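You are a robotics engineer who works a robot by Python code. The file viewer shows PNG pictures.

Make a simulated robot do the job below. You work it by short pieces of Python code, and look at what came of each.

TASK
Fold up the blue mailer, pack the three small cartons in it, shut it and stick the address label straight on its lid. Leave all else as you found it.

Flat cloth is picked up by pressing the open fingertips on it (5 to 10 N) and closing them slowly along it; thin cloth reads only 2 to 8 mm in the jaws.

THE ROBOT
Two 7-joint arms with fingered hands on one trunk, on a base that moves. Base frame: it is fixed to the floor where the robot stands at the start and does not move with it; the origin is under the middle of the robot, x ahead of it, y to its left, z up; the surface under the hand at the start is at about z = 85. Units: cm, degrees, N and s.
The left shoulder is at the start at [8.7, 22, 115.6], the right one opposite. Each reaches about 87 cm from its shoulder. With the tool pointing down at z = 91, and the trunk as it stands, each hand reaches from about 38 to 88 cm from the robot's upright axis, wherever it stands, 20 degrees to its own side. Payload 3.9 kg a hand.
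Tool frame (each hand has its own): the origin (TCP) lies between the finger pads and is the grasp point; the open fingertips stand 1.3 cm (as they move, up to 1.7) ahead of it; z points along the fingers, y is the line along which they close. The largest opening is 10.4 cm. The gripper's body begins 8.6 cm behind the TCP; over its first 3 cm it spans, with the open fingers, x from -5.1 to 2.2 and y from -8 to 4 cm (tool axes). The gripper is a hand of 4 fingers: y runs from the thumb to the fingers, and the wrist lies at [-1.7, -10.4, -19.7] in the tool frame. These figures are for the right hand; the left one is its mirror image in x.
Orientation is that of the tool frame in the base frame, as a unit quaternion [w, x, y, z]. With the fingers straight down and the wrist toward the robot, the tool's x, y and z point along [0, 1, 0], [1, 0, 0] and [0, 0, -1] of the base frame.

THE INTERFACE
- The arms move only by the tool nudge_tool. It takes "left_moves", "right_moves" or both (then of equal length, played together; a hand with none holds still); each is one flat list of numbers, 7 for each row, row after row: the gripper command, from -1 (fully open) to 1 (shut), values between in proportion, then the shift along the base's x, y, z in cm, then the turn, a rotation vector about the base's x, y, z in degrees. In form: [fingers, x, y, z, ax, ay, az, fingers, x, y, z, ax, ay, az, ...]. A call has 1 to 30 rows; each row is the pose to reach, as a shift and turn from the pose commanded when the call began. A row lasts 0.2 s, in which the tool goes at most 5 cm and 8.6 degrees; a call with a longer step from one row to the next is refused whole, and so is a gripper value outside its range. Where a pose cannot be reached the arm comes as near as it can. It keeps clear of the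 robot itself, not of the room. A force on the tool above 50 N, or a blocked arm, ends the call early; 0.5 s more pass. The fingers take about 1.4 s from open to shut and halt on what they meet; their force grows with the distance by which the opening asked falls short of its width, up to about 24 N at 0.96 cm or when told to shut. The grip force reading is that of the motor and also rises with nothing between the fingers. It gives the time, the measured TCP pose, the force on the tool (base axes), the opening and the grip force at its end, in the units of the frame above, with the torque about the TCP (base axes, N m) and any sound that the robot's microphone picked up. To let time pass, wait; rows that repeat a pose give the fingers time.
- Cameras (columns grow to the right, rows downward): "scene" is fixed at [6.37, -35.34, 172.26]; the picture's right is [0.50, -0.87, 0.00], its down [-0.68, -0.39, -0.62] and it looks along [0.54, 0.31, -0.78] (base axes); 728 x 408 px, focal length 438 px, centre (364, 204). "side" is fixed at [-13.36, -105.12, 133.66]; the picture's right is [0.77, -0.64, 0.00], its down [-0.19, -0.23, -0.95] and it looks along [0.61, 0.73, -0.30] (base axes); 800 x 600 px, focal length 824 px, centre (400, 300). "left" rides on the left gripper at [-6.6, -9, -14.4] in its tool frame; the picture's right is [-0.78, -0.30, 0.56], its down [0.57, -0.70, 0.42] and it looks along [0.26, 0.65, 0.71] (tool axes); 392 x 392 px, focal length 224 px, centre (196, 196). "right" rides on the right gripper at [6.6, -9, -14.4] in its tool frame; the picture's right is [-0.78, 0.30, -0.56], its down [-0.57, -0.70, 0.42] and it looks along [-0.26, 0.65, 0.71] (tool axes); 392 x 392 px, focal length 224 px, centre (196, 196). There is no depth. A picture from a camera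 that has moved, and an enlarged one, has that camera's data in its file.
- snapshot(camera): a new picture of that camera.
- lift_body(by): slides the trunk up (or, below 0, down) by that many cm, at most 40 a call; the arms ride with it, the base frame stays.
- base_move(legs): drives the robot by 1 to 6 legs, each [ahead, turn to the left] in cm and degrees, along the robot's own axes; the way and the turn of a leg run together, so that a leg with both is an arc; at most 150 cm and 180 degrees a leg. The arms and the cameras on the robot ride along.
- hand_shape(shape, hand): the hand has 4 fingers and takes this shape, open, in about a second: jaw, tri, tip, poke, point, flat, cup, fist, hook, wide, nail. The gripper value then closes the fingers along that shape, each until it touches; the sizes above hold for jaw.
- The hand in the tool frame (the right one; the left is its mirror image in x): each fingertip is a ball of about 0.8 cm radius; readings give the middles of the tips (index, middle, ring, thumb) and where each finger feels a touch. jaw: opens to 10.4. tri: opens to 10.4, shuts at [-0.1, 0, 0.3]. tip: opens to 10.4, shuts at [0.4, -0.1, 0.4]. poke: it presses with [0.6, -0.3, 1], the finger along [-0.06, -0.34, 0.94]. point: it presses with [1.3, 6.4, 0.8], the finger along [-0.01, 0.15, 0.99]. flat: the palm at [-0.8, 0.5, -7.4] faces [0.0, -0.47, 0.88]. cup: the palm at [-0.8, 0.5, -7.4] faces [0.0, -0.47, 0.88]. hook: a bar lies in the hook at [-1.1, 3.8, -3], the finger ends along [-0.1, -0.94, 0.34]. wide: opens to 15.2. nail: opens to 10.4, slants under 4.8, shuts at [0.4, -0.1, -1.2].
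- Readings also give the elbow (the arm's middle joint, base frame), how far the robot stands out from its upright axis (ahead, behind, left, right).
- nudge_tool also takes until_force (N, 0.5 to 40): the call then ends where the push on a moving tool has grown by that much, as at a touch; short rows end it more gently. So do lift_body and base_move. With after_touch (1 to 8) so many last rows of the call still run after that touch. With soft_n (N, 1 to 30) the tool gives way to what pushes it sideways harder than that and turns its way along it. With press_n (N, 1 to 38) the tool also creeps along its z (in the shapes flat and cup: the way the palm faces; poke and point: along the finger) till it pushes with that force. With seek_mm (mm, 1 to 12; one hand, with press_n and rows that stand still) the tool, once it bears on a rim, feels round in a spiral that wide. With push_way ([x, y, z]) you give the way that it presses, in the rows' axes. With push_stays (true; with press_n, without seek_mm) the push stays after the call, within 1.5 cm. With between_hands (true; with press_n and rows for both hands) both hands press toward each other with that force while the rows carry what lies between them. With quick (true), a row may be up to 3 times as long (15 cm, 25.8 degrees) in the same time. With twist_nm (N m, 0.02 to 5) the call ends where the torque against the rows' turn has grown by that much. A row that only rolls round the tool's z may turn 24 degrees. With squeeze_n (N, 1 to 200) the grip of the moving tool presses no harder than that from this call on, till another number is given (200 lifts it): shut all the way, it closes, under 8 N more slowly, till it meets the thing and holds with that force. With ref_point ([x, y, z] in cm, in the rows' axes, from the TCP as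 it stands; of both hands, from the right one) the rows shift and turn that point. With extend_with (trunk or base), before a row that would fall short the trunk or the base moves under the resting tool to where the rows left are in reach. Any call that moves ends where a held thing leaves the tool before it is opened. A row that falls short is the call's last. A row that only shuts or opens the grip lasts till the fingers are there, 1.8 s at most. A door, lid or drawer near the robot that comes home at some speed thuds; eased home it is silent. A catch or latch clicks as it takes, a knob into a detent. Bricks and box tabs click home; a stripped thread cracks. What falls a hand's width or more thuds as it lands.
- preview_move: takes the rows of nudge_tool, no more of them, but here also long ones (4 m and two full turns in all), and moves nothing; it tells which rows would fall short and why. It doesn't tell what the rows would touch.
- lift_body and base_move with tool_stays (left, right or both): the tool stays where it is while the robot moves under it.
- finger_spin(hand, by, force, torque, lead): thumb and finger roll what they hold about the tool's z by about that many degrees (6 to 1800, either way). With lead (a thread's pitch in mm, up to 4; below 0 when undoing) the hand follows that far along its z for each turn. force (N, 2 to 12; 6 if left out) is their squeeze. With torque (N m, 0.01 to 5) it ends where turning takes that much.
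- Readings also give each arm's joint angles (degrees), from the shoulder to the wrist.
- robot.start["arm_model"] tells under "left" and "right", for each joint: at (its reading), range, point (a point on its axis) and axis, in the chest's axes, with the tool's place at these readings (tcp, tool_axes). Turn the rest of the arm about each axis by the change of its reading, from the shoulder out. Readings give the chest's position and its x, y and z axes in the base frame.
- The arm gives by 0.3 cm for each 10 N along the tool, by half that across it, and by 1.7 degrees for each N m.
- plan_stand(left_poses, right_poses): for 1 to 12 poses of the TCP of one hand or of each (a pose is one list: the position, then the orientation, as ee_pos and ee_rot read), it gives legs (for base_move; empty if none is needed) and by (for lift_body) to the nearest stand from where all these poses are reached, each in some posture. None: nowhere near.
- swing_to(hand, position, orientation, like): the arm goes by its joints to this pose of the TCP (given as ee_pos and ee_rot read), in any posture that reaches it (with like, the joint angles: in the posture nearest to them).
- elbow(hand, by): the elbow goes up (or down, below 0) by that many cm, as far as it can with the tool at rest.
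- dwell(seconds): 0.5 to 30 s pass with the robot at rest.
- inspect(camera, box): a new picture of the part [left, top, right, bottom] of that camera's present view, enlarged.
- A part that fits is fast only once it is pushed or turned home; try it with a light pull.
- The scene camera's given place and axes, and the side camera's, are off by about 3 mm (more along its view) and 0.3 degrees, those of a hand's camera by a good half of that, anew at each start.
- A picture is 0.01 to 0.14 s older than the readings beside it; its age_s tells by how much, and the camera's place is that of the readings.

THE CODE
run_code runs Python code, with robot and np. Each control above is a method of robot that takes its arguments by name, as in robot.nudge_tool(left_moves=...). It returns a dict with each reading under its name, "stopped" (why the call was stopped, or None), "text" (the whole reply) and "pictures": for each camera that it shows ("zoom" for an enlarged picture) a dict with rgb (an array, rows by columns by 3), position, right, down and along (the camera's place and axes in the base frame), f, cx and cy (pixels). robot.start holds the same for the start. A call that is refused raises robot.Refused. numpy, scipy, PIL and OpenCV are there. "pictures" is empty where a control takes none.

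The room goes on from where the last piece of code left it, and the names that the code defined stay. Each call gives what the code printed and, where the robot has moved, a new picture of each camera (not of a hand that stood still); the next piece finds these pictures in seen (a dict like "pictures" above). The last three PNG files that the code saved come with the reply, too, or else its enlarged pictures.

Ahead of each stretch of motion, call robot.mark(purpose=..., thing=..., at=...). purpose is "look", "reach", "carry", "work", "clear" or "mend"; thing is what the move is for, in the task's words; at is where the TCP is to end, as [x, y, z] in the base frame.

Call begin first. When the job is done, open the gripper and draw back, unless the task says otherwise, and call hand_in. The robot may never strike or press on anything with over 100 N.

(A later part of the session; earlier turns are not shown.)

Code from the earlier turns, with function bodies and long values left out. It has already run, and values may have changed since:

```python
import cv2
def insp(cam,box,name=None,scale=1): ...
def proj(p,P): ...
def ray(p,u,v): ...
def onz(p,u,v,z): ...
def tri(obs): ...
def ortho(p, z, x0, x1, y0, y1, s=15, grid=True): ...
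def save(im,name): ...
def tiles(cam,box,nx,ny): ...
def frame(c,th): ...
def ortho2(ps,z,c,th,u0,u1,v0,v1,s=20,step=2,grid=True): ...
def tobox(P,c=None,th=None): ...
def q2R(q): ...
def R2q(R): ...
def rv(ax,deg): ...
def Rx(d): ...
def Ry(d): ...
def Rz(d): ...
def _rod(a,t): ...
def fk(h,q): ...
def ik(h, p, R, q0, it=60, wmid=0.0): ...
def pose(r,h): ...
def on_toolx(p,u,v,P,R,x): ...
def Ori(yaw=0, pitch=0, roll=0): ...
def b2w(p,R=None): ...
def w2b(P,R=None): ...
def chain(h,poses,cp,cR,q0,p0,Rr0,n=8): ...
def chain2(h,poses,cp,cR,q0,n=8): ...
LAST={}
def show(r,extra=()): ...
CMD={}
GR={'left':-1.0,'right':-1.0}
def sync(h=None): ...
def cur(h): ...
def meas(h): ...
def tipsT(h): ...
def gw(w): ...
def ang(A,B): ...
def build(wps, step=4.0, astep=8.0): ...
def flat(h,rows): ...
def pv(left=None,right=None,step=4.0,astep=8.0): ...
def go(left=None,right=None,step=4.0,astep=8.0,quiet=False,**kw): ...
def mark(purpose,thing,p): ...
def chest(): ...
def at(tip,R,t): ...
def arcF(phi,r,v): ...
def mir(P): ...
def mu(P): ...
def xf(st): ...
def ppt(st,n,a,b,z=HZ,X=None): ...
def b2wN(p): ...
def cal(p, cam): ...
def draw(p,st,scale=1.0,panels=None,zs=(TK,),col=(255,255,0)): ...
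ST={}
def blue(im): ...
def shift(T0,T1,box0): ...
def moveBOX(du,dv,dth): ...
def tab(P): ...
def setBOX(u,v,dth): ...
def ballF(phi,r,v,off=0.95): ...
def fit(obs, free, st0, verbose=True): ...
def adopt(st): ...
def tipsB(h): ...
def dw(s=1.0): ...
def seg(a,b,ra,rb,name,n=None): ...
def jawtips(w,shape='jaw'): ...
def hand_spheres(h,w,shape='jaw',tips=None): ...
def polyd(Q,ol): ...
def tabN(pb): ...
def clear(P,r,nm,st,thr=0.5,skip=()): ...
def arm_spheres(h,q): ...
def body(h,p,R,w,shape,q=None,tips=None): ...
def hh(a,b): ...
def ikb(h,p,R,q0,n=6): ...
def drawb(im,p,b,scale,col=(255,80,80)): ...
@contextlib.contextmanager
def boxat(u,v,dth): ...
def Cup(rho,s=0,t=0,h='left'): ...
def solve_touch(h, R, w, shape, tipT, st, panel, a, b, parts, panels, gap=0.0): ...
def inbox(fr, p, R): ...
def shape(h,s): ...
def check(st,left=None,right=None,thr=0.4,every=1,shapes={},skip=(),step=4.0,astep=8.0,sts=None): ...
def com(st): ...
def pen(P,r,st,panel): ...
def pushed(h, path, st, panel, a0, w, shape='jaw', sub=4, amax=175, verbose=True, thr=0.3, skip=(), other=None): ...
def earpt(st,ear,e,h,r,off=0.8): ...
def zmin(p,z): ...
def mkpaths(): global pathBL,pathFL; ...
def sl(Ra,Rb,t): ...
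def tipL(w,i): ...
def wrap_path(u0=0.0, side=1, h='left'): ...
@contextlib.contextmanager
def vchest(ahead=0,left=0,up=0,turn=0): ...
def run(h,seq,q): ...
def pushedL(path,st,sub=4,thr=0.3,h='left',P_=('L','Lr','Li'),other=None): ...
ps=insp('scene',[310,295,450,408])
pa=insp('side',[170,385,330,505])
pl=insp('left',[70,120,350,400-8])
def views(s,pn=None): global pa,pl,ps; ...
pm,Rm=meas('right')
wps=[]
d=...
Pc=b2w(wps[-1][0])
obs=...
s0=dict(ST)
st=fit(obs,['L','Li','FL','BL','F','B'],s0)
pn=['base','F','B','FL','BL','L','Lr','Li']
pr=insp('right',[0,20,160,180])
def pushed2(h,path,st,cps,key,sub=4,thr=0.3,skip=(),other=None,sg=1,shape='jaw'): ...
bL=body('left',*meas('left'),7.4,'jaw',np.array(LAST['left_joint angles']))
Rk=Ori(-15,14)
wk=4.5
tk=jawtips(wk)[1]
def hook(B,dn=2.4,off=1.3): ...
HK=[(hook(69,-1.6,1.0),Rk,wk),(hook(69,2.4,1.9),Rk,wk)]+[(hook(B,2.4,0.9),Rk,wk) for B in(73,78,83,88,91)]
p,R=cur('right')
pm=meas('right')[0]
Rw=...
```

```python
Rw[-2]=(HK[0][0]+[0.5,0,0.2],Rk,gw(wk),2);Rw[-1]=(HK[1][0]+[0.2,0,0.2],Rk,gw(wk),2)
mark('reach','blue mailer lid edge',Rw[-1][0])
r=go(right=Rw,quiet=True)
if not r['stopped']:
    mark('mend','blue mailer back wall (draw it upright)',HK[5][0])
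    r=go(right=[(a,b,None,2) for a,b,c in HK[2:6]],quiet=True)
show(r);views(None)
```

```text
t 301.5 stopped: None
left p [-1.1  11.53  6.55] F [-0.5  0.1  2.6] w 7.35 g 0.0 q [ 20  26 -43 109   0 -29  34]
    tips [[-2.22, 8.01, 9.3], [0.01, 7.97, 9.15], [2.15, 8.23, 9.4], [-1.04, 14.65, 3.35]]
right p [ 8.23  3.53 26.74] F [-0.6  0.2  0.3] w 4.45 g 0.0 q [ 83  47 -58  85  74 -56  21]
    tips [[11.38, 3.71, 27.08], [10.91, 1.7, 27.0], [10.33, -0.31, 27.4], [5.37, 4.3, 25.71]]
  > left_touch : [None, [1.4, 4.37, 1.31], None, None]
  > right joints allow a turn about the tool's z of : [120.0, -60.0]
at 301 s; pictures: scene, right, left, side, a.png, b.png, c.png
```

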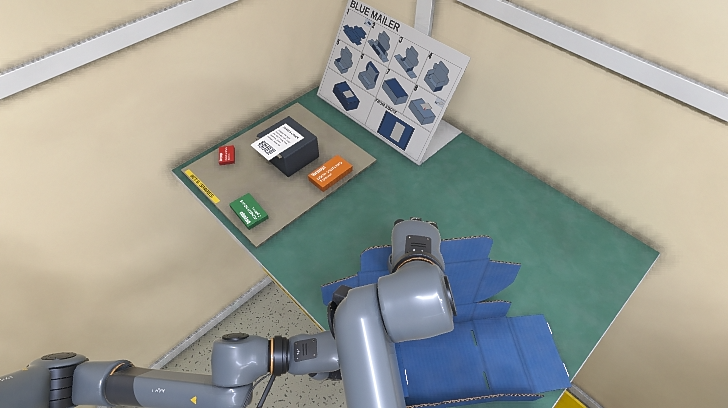

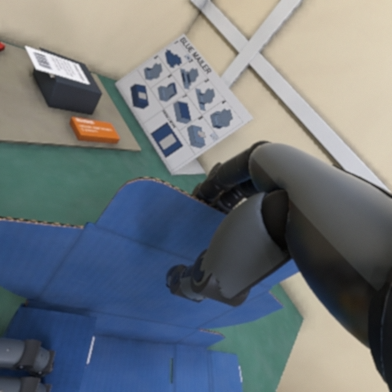

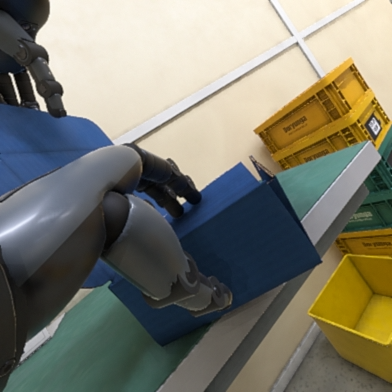

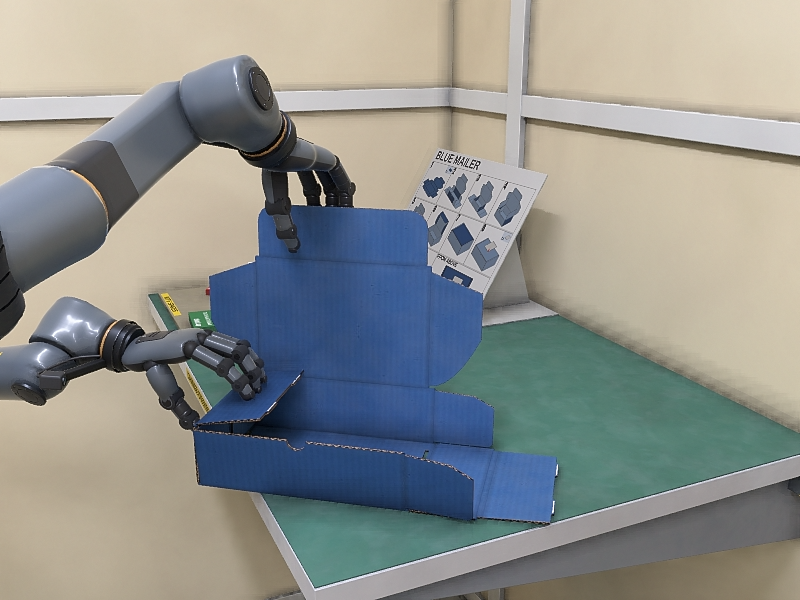

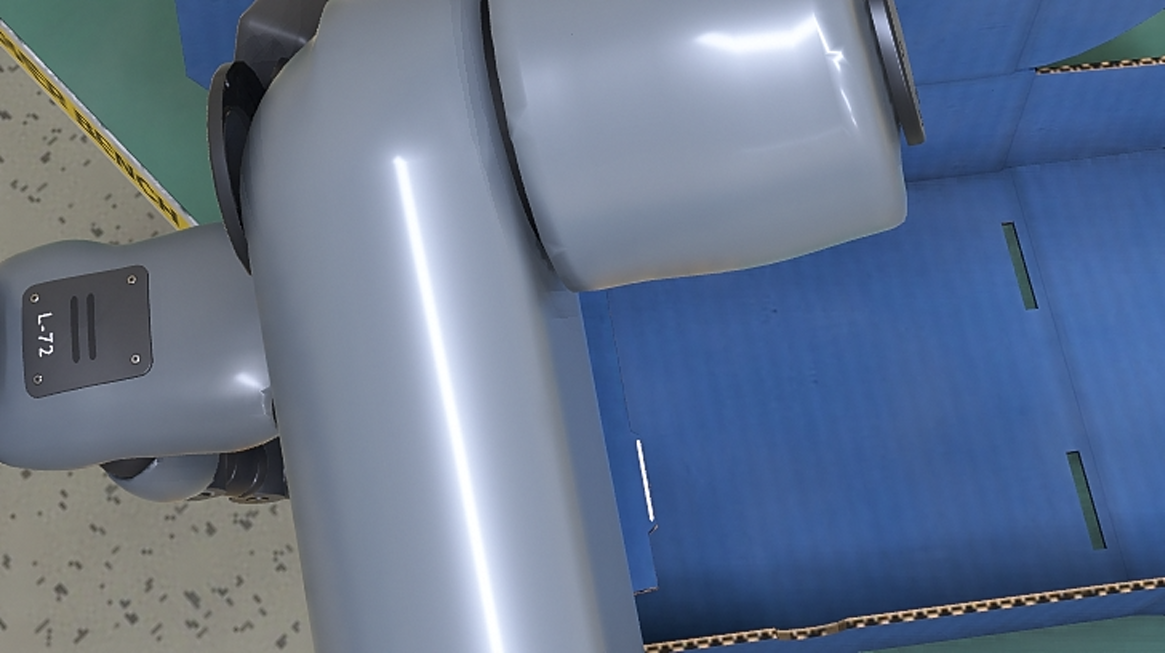

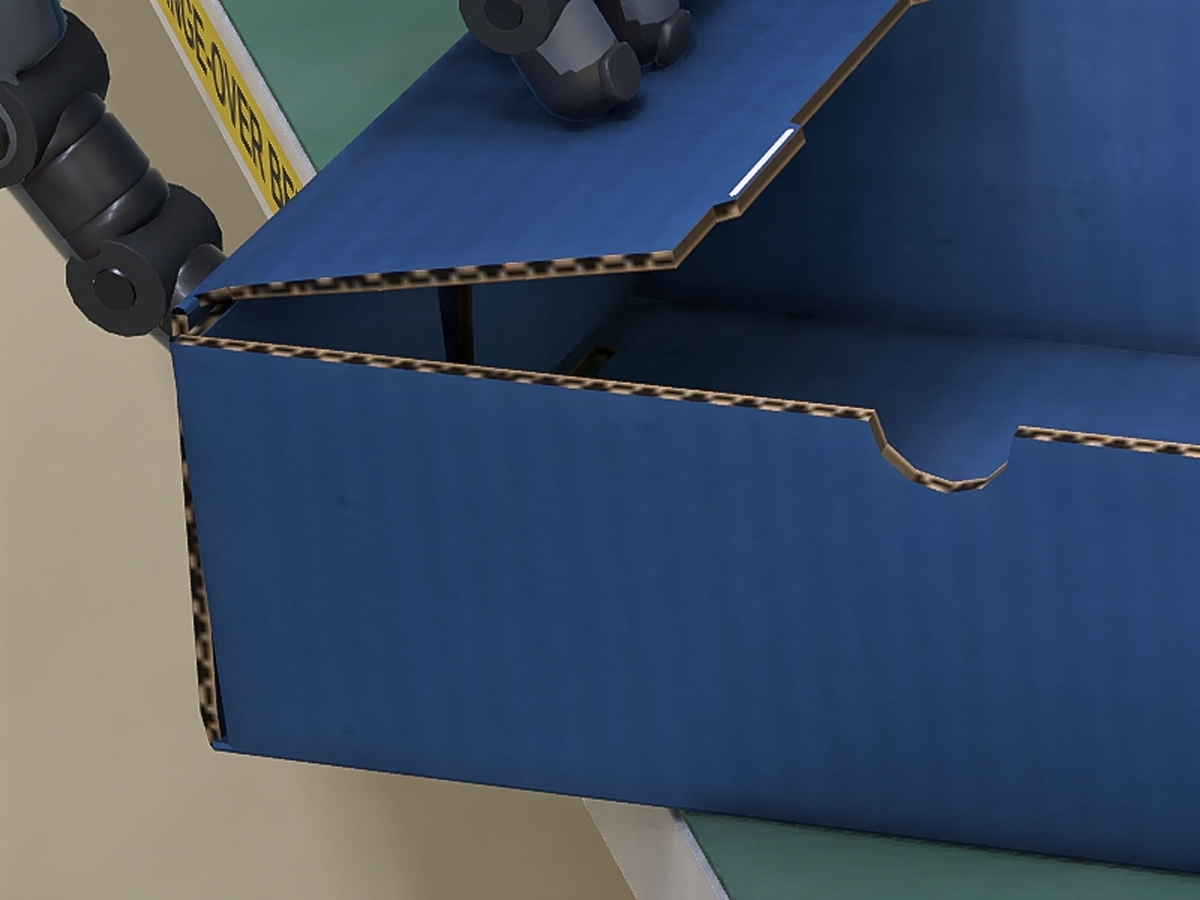

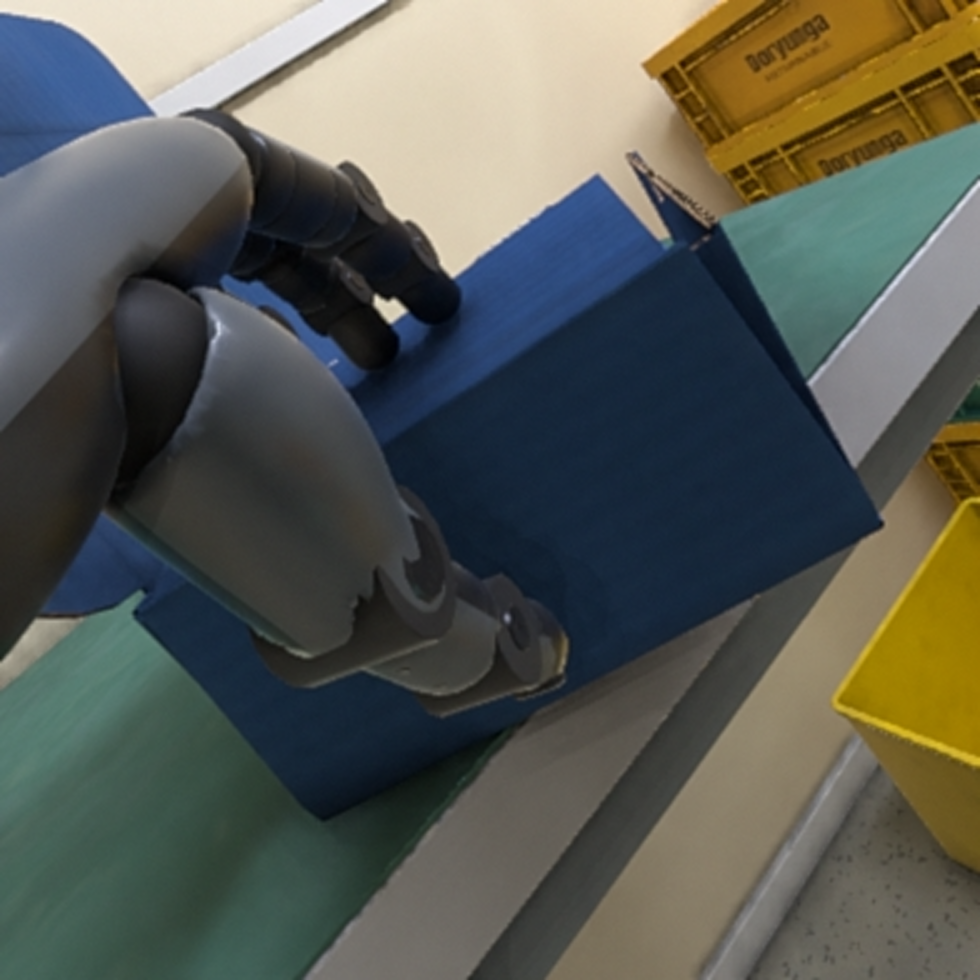

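```python
obs=[(ps,1.6,657,589,'Li',-7.4,27.55,0),(ps,1.6,778,633,'F',-15.3,1.1,0.15),(ps,1.6,1020,266,'base',4.2,-11.72,0.3),(ps,1.6,1086,500,'base',-4.2,-11.72,0.3),(ps,1.6,1037,70,'B',15.35,-12.08,0.2),
(pa,1.5,174,339,'F',-15.3,12.08,0.1),(pa,1.5,179,314,'L',-8.1,19.75,0.15),(pa,1.5,675,259,'Li',-7.4,27.55,0.15),(pa,1.5,874,413,'F',-15.3,1.1,0.15),(pa,1.5,212,748,'base',-7.95,12.35,0.0),
(pl,2.5,686,248,'L',-8.1,19.75,0),(pl,2.5,882,524,'L',-7.95,12.35,0),(pl,2.5,323,819,'L',7.95,12.35,0),(pl,2.5,134,613,'L',8.1,19.75,0),(pl,2.5,597,175,'Li',-7.4,27.55,0)]
s0=dict(ST);s0.update(L=91,Lr=48,Li=33,FL=95,BL=91,F=83,B=88)
st=fit(obs,['du','dv','dth','L','Li','F','B'],s0)
save(draw(ps,st,1.6,pn),'a.png');save(draw(pa,st,1.5,pn),'b.png');save(draw(pl,st,2.5,pn),'c.png')
```

```text
{'du': -0.04, 'dv': -0.28, 'dth': -0.59, 'L': 90.43, 'Li': 35.99, 'F': 82.72, 'B': 85.09} res [0.14 0.03 0.14 0.11 0.14 0.11 0.22 0.07 0.07 0.16 0.3  0.3  0.33 0.14 0.31]
at 301 s; pictures: a.png, b.png, c.png
```

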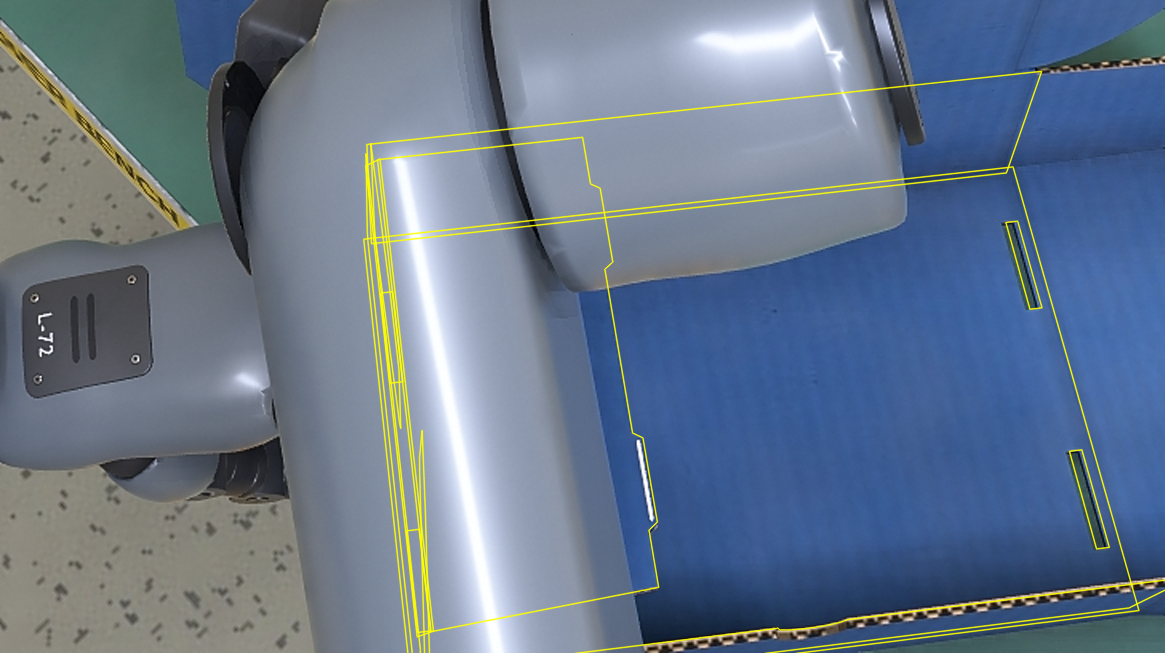

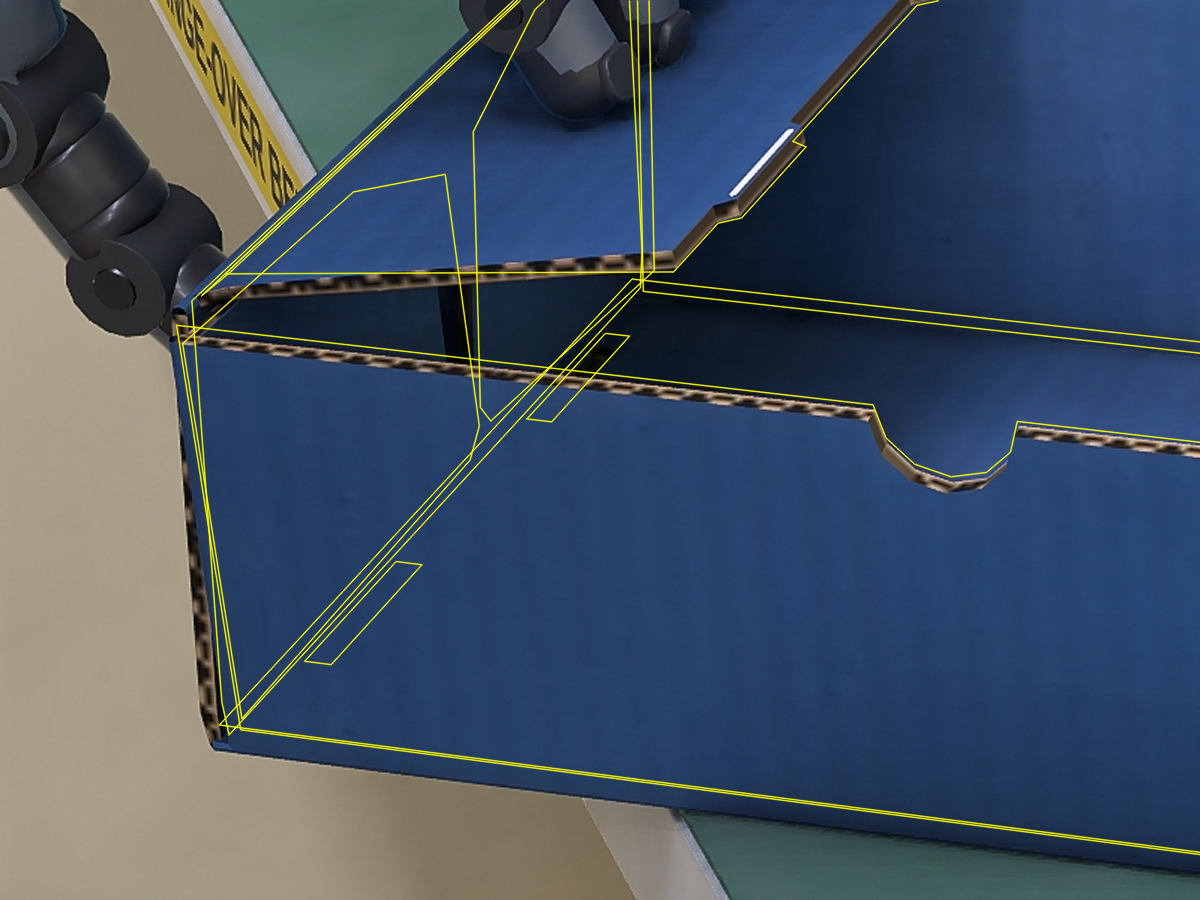

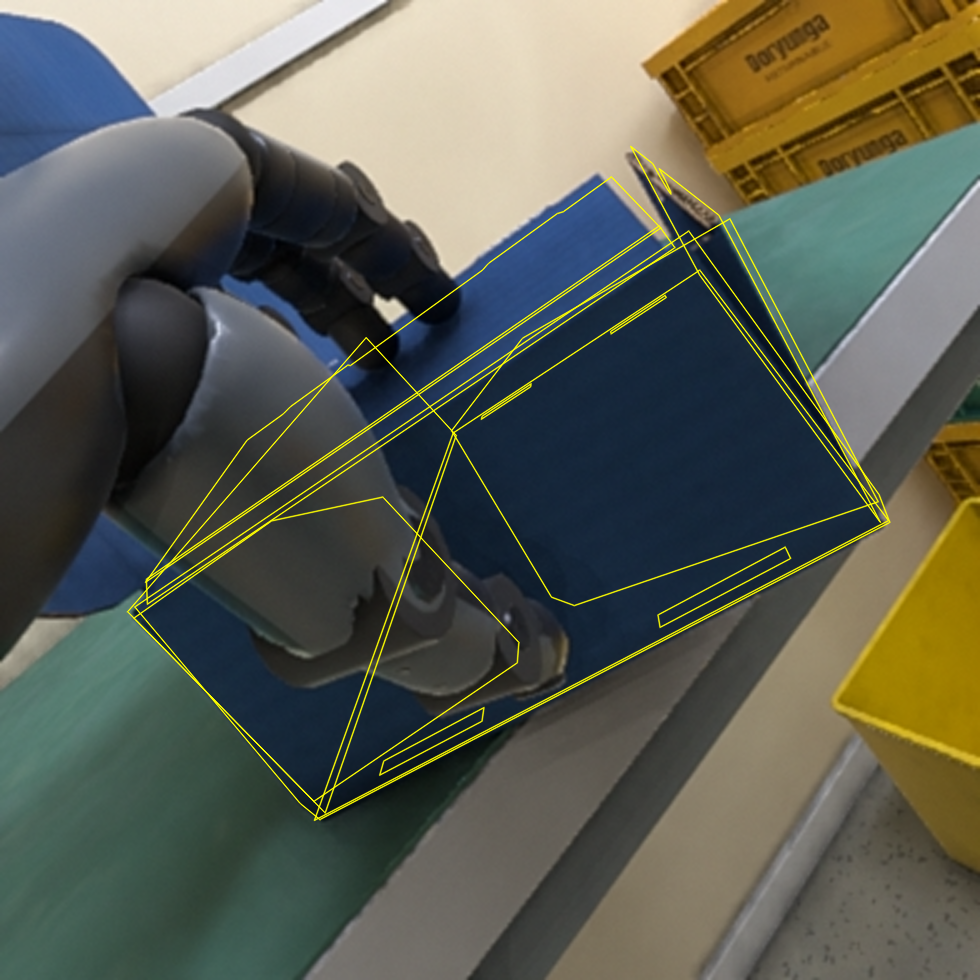

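```python
adopt(st)
def wrap2(bs,u0=0.15,side=1,h='left',r0=3.8,r1=4.0,zt=4.0,vt=13.33):
    out=[]
    for be in bs:
        b=np.radians(be);r=r0+(r1-r0)*(be-85)/95
        pv_=np.array([12.35,7.55])+0.67*np.array([-np.sin(b*0.53),np.cos(b*0.53)])
        f=pv_+r*np.array([-np.sin(b),np.cos(b)])+0.95*np.array([np.cos(b),np.sin(b)])
        d=f-np.array([vt,zt]);pit,w=np.degrees(np.arctan2(d[1],-d[0])),np.linalg.norm(d)-1.65
        R=Ori(-90*side,pit);t=tipL(w,1) if h=='left' else jawtips(w)[1]
        out.append((at([u0,side*f[0],f[1]],R,t),R,w,f'b{be} pit {pit:.0f} w {w:.1f}'))
    return out
W2=wrap2([88,98,110,122,135,148,160,170,178])
print(cur('left')[0],tipsB('left'))
s=dict(ST);s.update(Lr=40,Li=40)
pushedL(W2,s)
```

```text
box in table frame [-12.15  -7.64] 52.0 robot in box frame [-34.9  61.8  29.6]
[-1.34313943 12.02518039  6.72      ] [[-2.26973711  8.26235823  9.2977173 ]
 [-0.04072462  8.25097564  9.15186206]
 [ 2.09998228  8.5239499   9.39631861]
 [-1.15702411 14.91123355  3.35120347]]
b88 pit 44 w 5.7 [-1.  11.   6.9] L 90.42682910076927 b 88.0 middle3 0.0 [ 0.2 24.2] {('thumb3', 'L'): 0.2}  [21, 25, -42, 107, -1, -26, 34] 
b98 pit 39 w 5.3 [-1.  10.8  6.5] L 90.42682910076927 b 98.0 middle3 0.0 [ 0.2 24.2] {('thumb3', 'L'): 0.2}  [25, 28, -44, 108, 4, -32, 34] 
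b110 pit 32 w 4.9 [-1.  10.8  6.1] L 90.42682910076927 b 110.5 index3 0.0 [-1.9 24.1] {('thumb3', 'L'): 0.2}  [30, 30, -47, 108, 11, -40, 35] 
b122 pit 26 w 4.3 [-1.  10.8  5.7] L 90.42682910076927 b 122.5 index3 0.0 [-1.8 24.2] {('thumb3', 'L'): 0.1}  [35, 31, -48, 108, 18, -47, 34] 
b135 pit 18 w 3.7 [-1.  10.9  5.2] L 90.42682910076927 b 136.0 index3 0.0 [-1.8 24.2] {('thumb3', 'L'): 0.1}  [41, 32, -50, 106, 26, -54, 33] 
b148 pit 11 w 3.0 [-1.  11.1  4.8] L 90.42682910076927 b 149.0 index3 0.0 [-1.8 24.3] {('thumb3', 'L'): 0.1}  [46, 31, -51, 104, 33, -61, 32] 
b160 pit 3 w 2.2 [-1.  11.4  4.5] L 90.42682910076927 b 161.0 index3 0.0 [-1.8 24.3] {('thumb3', 'L'): 0.1}  [50, 30, -51, 100, 40, -67, 30] 
b170 pit -4 w 1.6 [-1.  11.6  4.3] L 90.42682910076927 b 171.0 index3 0.0 [-1.7 24.4] {('thumb3', 'L'): 0.1}  [55, 28, -52, 96, 46, -73, 29] 
b178 pit -10 w 1.1 [-1.  11.9  4.2] L 90.42682910076927 b 179.0 index3 0.0 [-1.7 24.4] {('index3', 'FL'): -0.1, ('thumb3', 'L'): 0.1}  [58, 27, -53, 92, 51, -78, 28]
at 301 s; pictures: none, as the robot has not moved
```

```python
sync('left')
mark('work','blue mailer left inner wall (roll it over the ears)',W2[3][0])
r=go(left=[(p,R,gw(w),2) for p,R,w,l in W2[:4]])
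views(None)
```

```text
t 303.6 stopped: None
left p [-0.91 10.8   5.75] F [-1.1 -0.9  2.7] w 5.72 g 5.2 q [ 34  30 -48 108  17 -47  33]
    tips [[-2.0, 6.94, 7.2], [0.18, 6.84, 7.3], [2.41, 7.52, 7.34], [-1.0, 13.28, 4.25]]
right p [ 8.26  3.88 26.73] F [ 0.1  0.5 -0.2] w 4.45 g 0.0 q [ 83  47 -58  85  74 -56  21]
    tips [[11.41, 4.09, 27.06], [10.95, 2.08, 26.98], [10.4, 0.07, 27.38], [5.38, 4.62, 25.71]]
  > left_touch : [[-1.1, 3.64, 0.79], None, [3.3, 3.32, 0.68], None]
  > left joints allow a turn about the tool's z of : [140.0, -80.0]
at 304 s; pictures: scene, left, side, a.png, b.png, c.png
```

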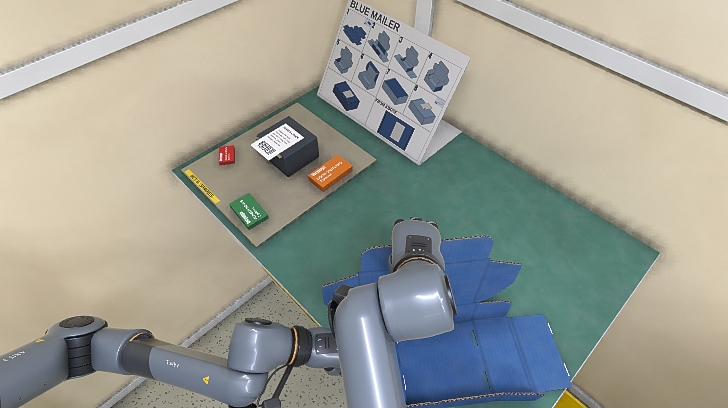

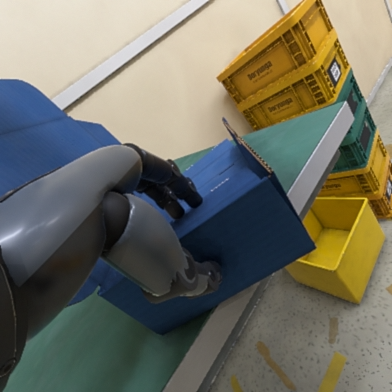

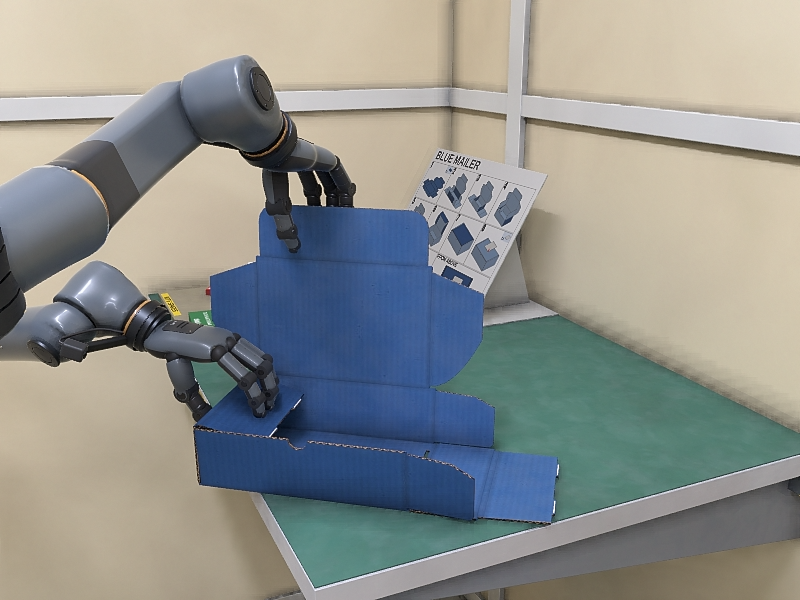

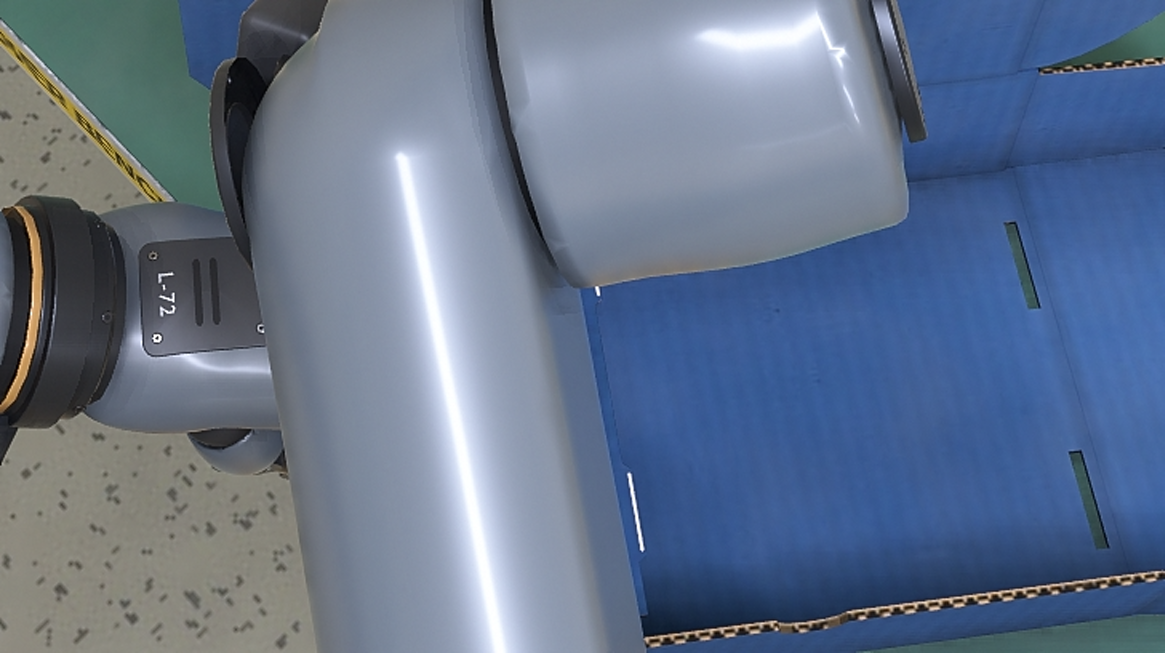

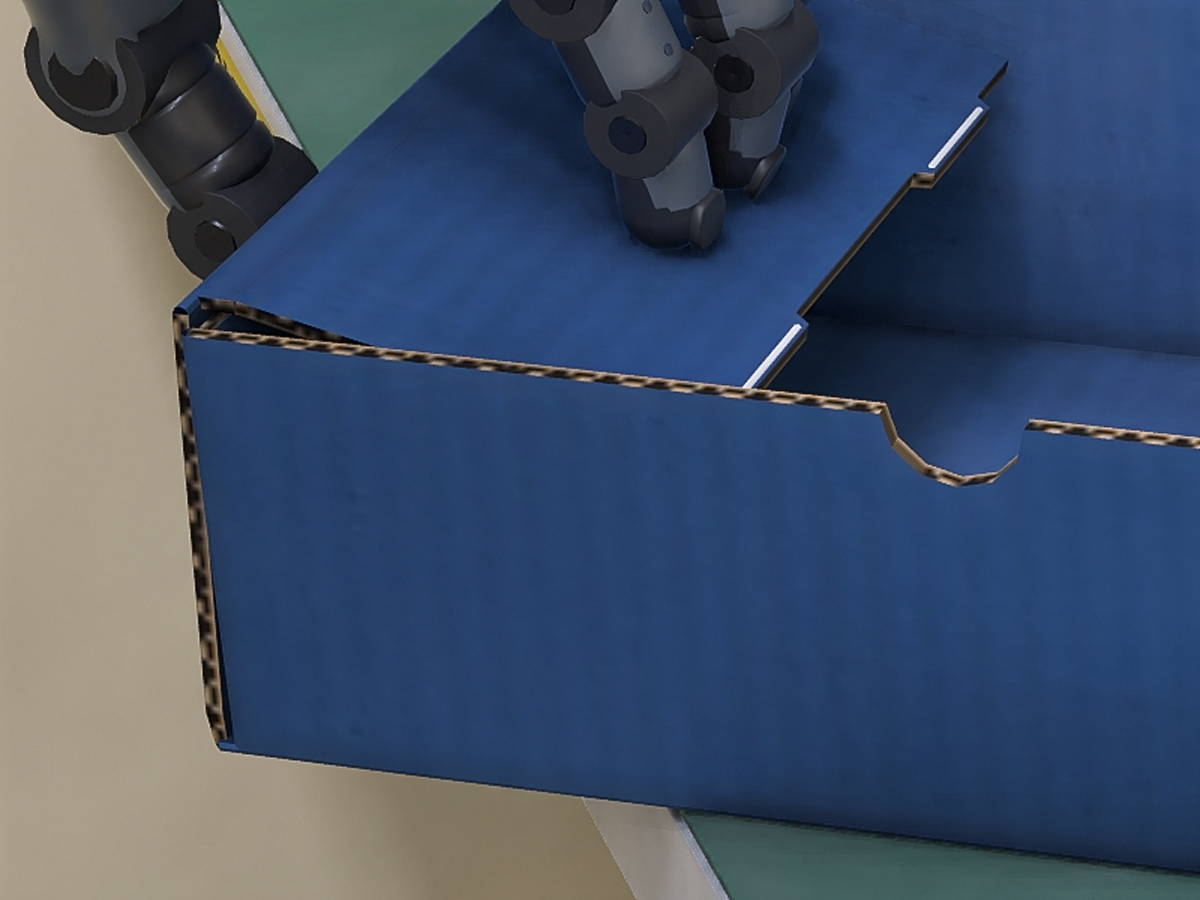

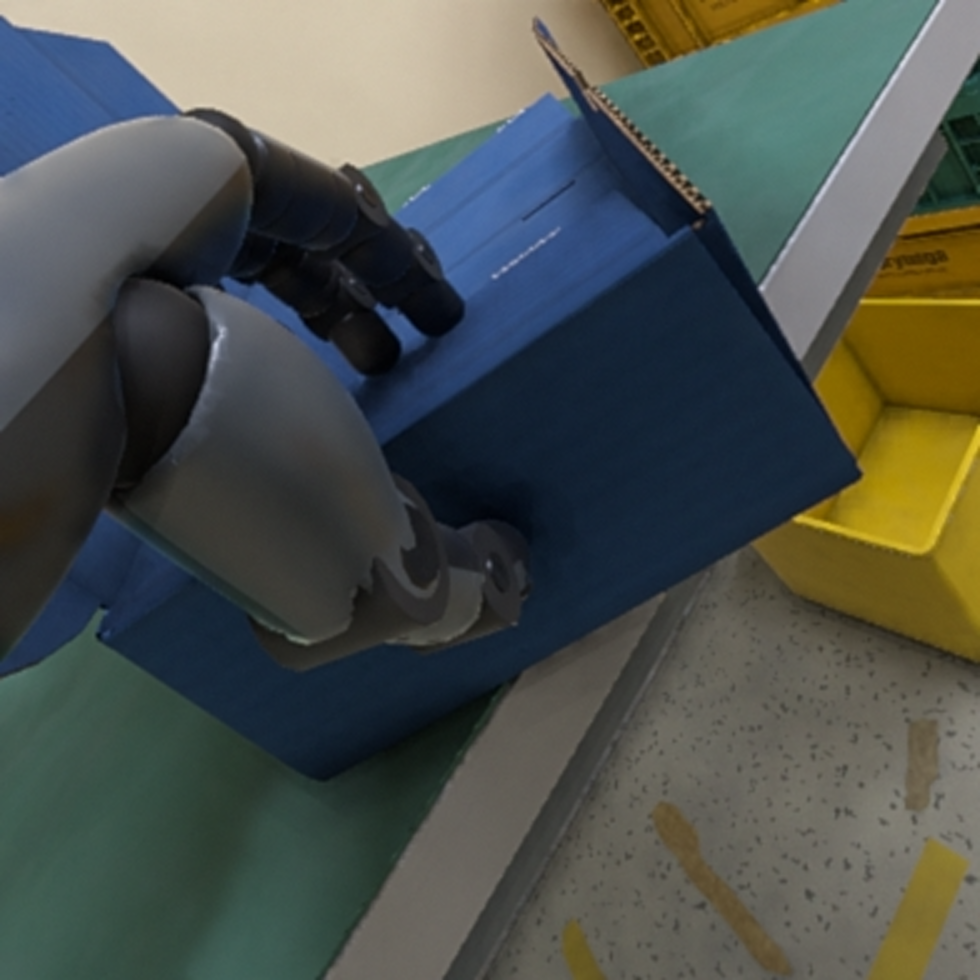

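```python
r=robot.snapshot(camera='side');print(r['text'][:1500])
r=robot.preview_move(left_moves=[GR['left'],0,0,0,0,0,0]);print(r['text'][:1500])
```

```text
taken
every row is in reach
left fingertips at the last pose, as now bent (base frame): [[30.6, -26.4, 92.2], [32.4, -25.3, 92.3], [33.8, -23.6, 92.4], [27.7, -21.0, 89.4]]
at 304 s; pictures: scene, side
```

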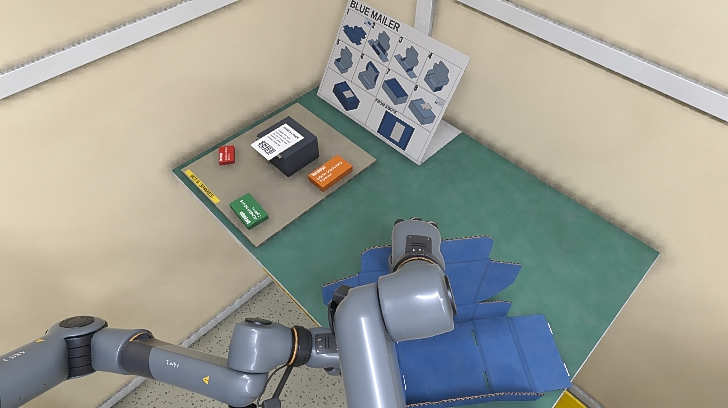

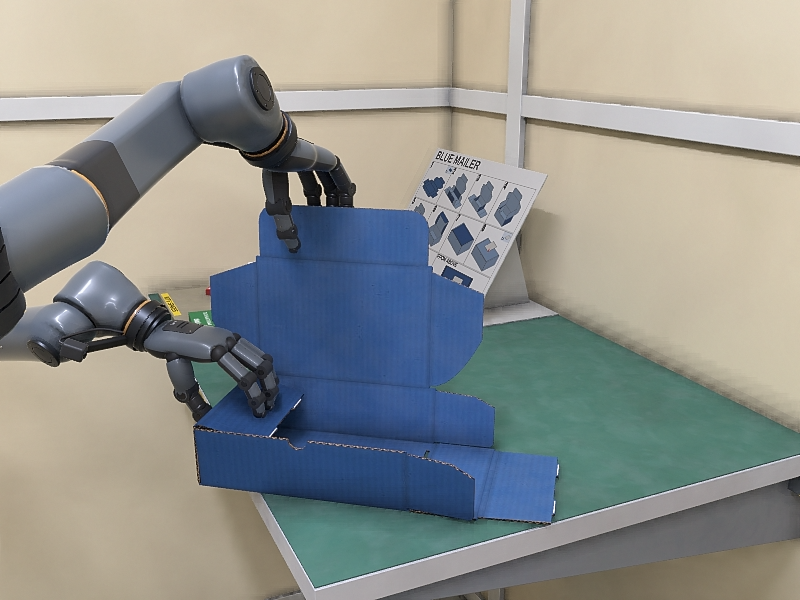

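```python
r=go(left=[(p,R,gw(w),2) for p,R,w,l in W2[4:6]])
print(tipsT('left'))
views(None)
```

```text
t 305.2 stopped: None
left p [-1.07 11.01  4.89] F [ 0.3 -1.4  2.4] w 4.33 g 5.0 q [ 44  30 -50 104  32 -61  31]
    tips [[-2.03, 7.77, 5.15], [0.09, 7.61, 5.13], [2.09, 7.62, 5.62], [-1.07, 13.19, 4.26]]
right p [ 8.23  3.84 26.69] F [ 0.6  0.6 -0.1] w 4.45 g 0.2 q [ 82  47 -58  85  74 -55  21]
    tips [[11.38, 4.05, 27.02], [10.92, 2.04, 26.94], [10.37, 0.03, 27.34], [5.35, 4.58, 25.67]]
  > left_touch : [[-0.96, 2.79, 0.79], [1.13, 2.86, 0.88], None, [-0.04, -1.39, 0.42]]
  > left joints allow a turn about the tool's z of : [110.0, -100.0]
[[-0.98  3.23  0.36]
 [ 1.14  3.39  0.41]
 [ 3.14  3.48 -0.07]
 [ 0.   -2.25  0.2 ]]
at 305 s; pictures: scene, left, side, a.png, b.png, c.png
```

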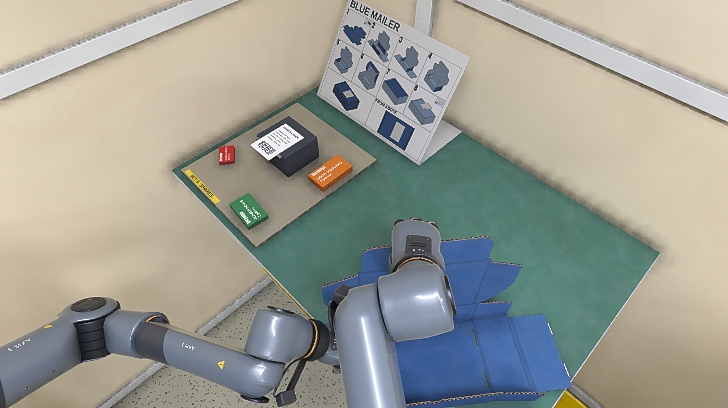

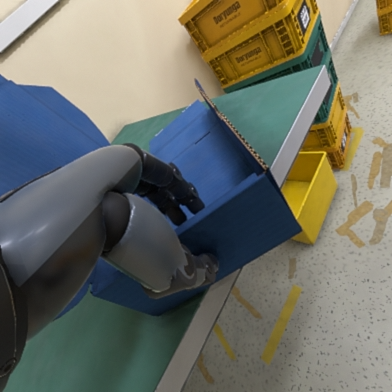

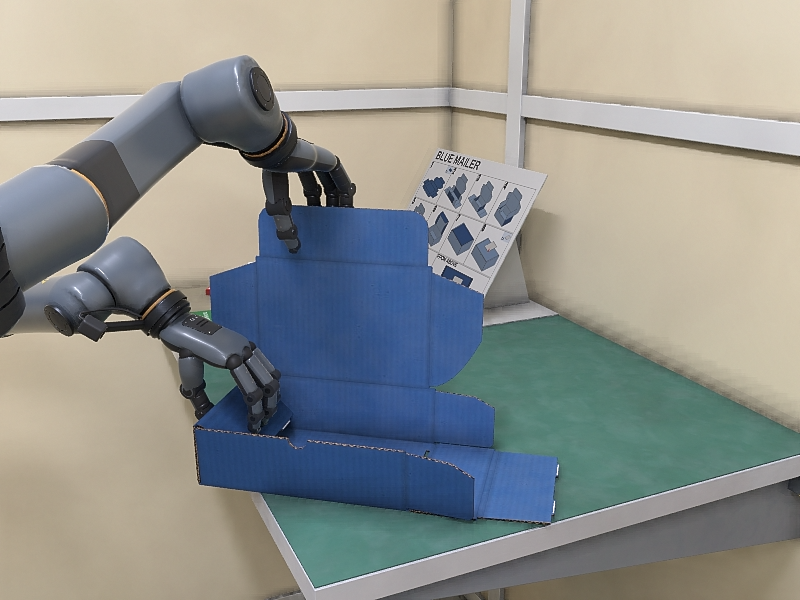

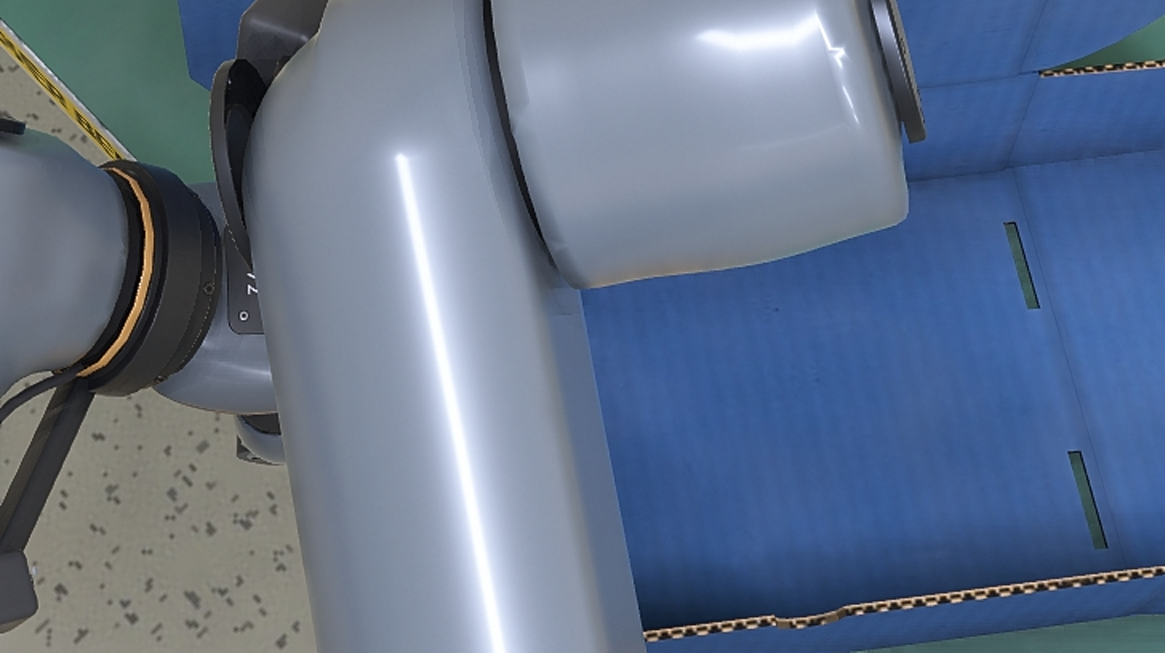

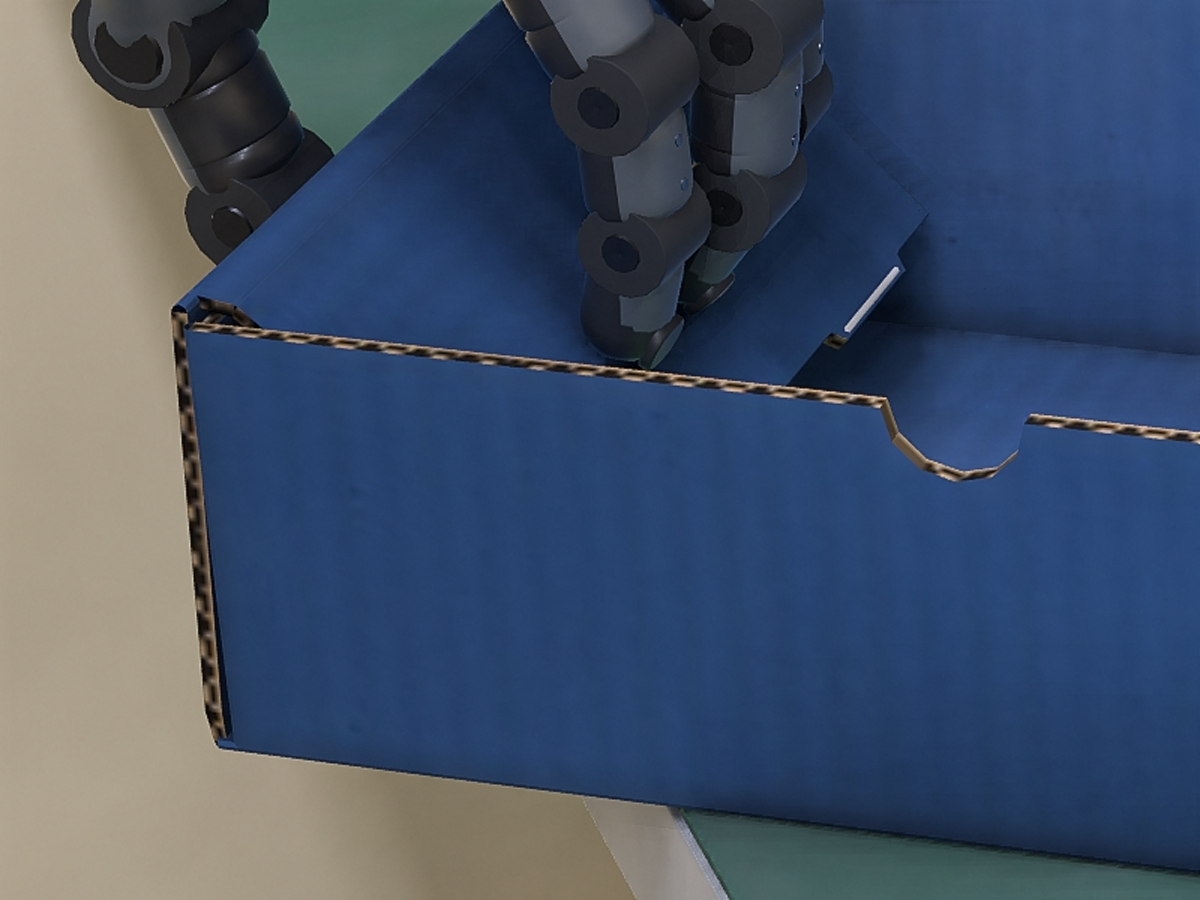

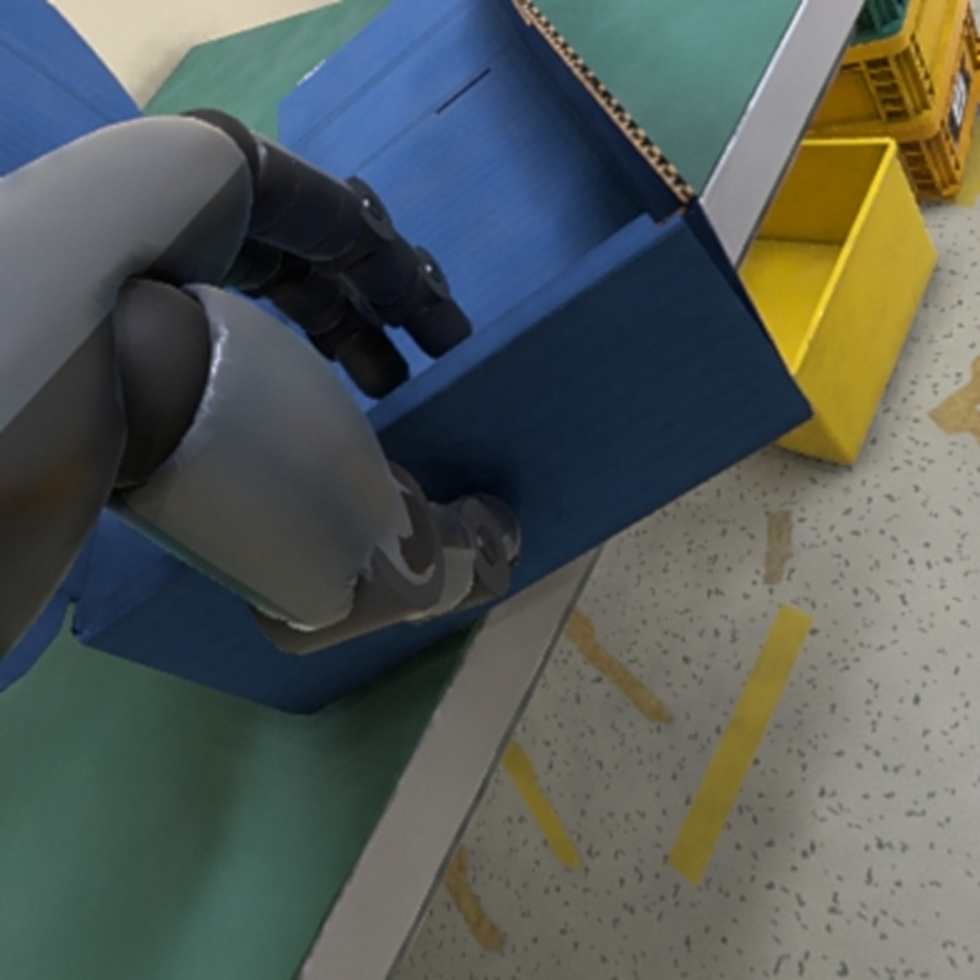

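```python
r=go(left=[(p,R,gw(w),2) for p,R,w,l in W2[6:8]]+[(np.array([-1,11.85,4.15]),Ori(-90,-5),1,3)])
print(tipsT('left'))
views(None)
```

```text
t 308.0 stopped: None
left p [-1.24 11.98  4.34] F [ 0.5  0.7 -0.5] w 2.58 g 16.7 q [ 53  27 -51  97  45 -76  28]
    tips [[-2.22, 9.71, 3.76], [-0.19, 9.63, 3.83], [1.95, 9.63, 4.1], [-1.23, 13.1, 4.39]]
right p [ 8.26  3.87 26.7 ] F [-0.8 -0.5 -0.4] w 4.45 g 0.2 q [ 82  47 -58  85  74 -55  21]
    tips [[11.41, 4.08, 27.03], [10.96, 2.07, 26.95], [10.4, 0.05, 27.35], [5.38, 4.61, 25.68]]
  > left_touch : [[-0.89, 1.81, 0.55], [1.12, 1.75, 0.63], None, [-0.03, -0.51, 0.1]]
  > left joints allow a turn about the tool's z of : [80.0, -80.0]
[[-0.98  2.31  0.39]
 [ 1.05  2.39  0.31]
 [ 3.19  2.38  0.04]
 [ 0.02 -1.12  0.04]]
at 308 s; pictures: scene, left, side, a.png, b.png, c.png
```

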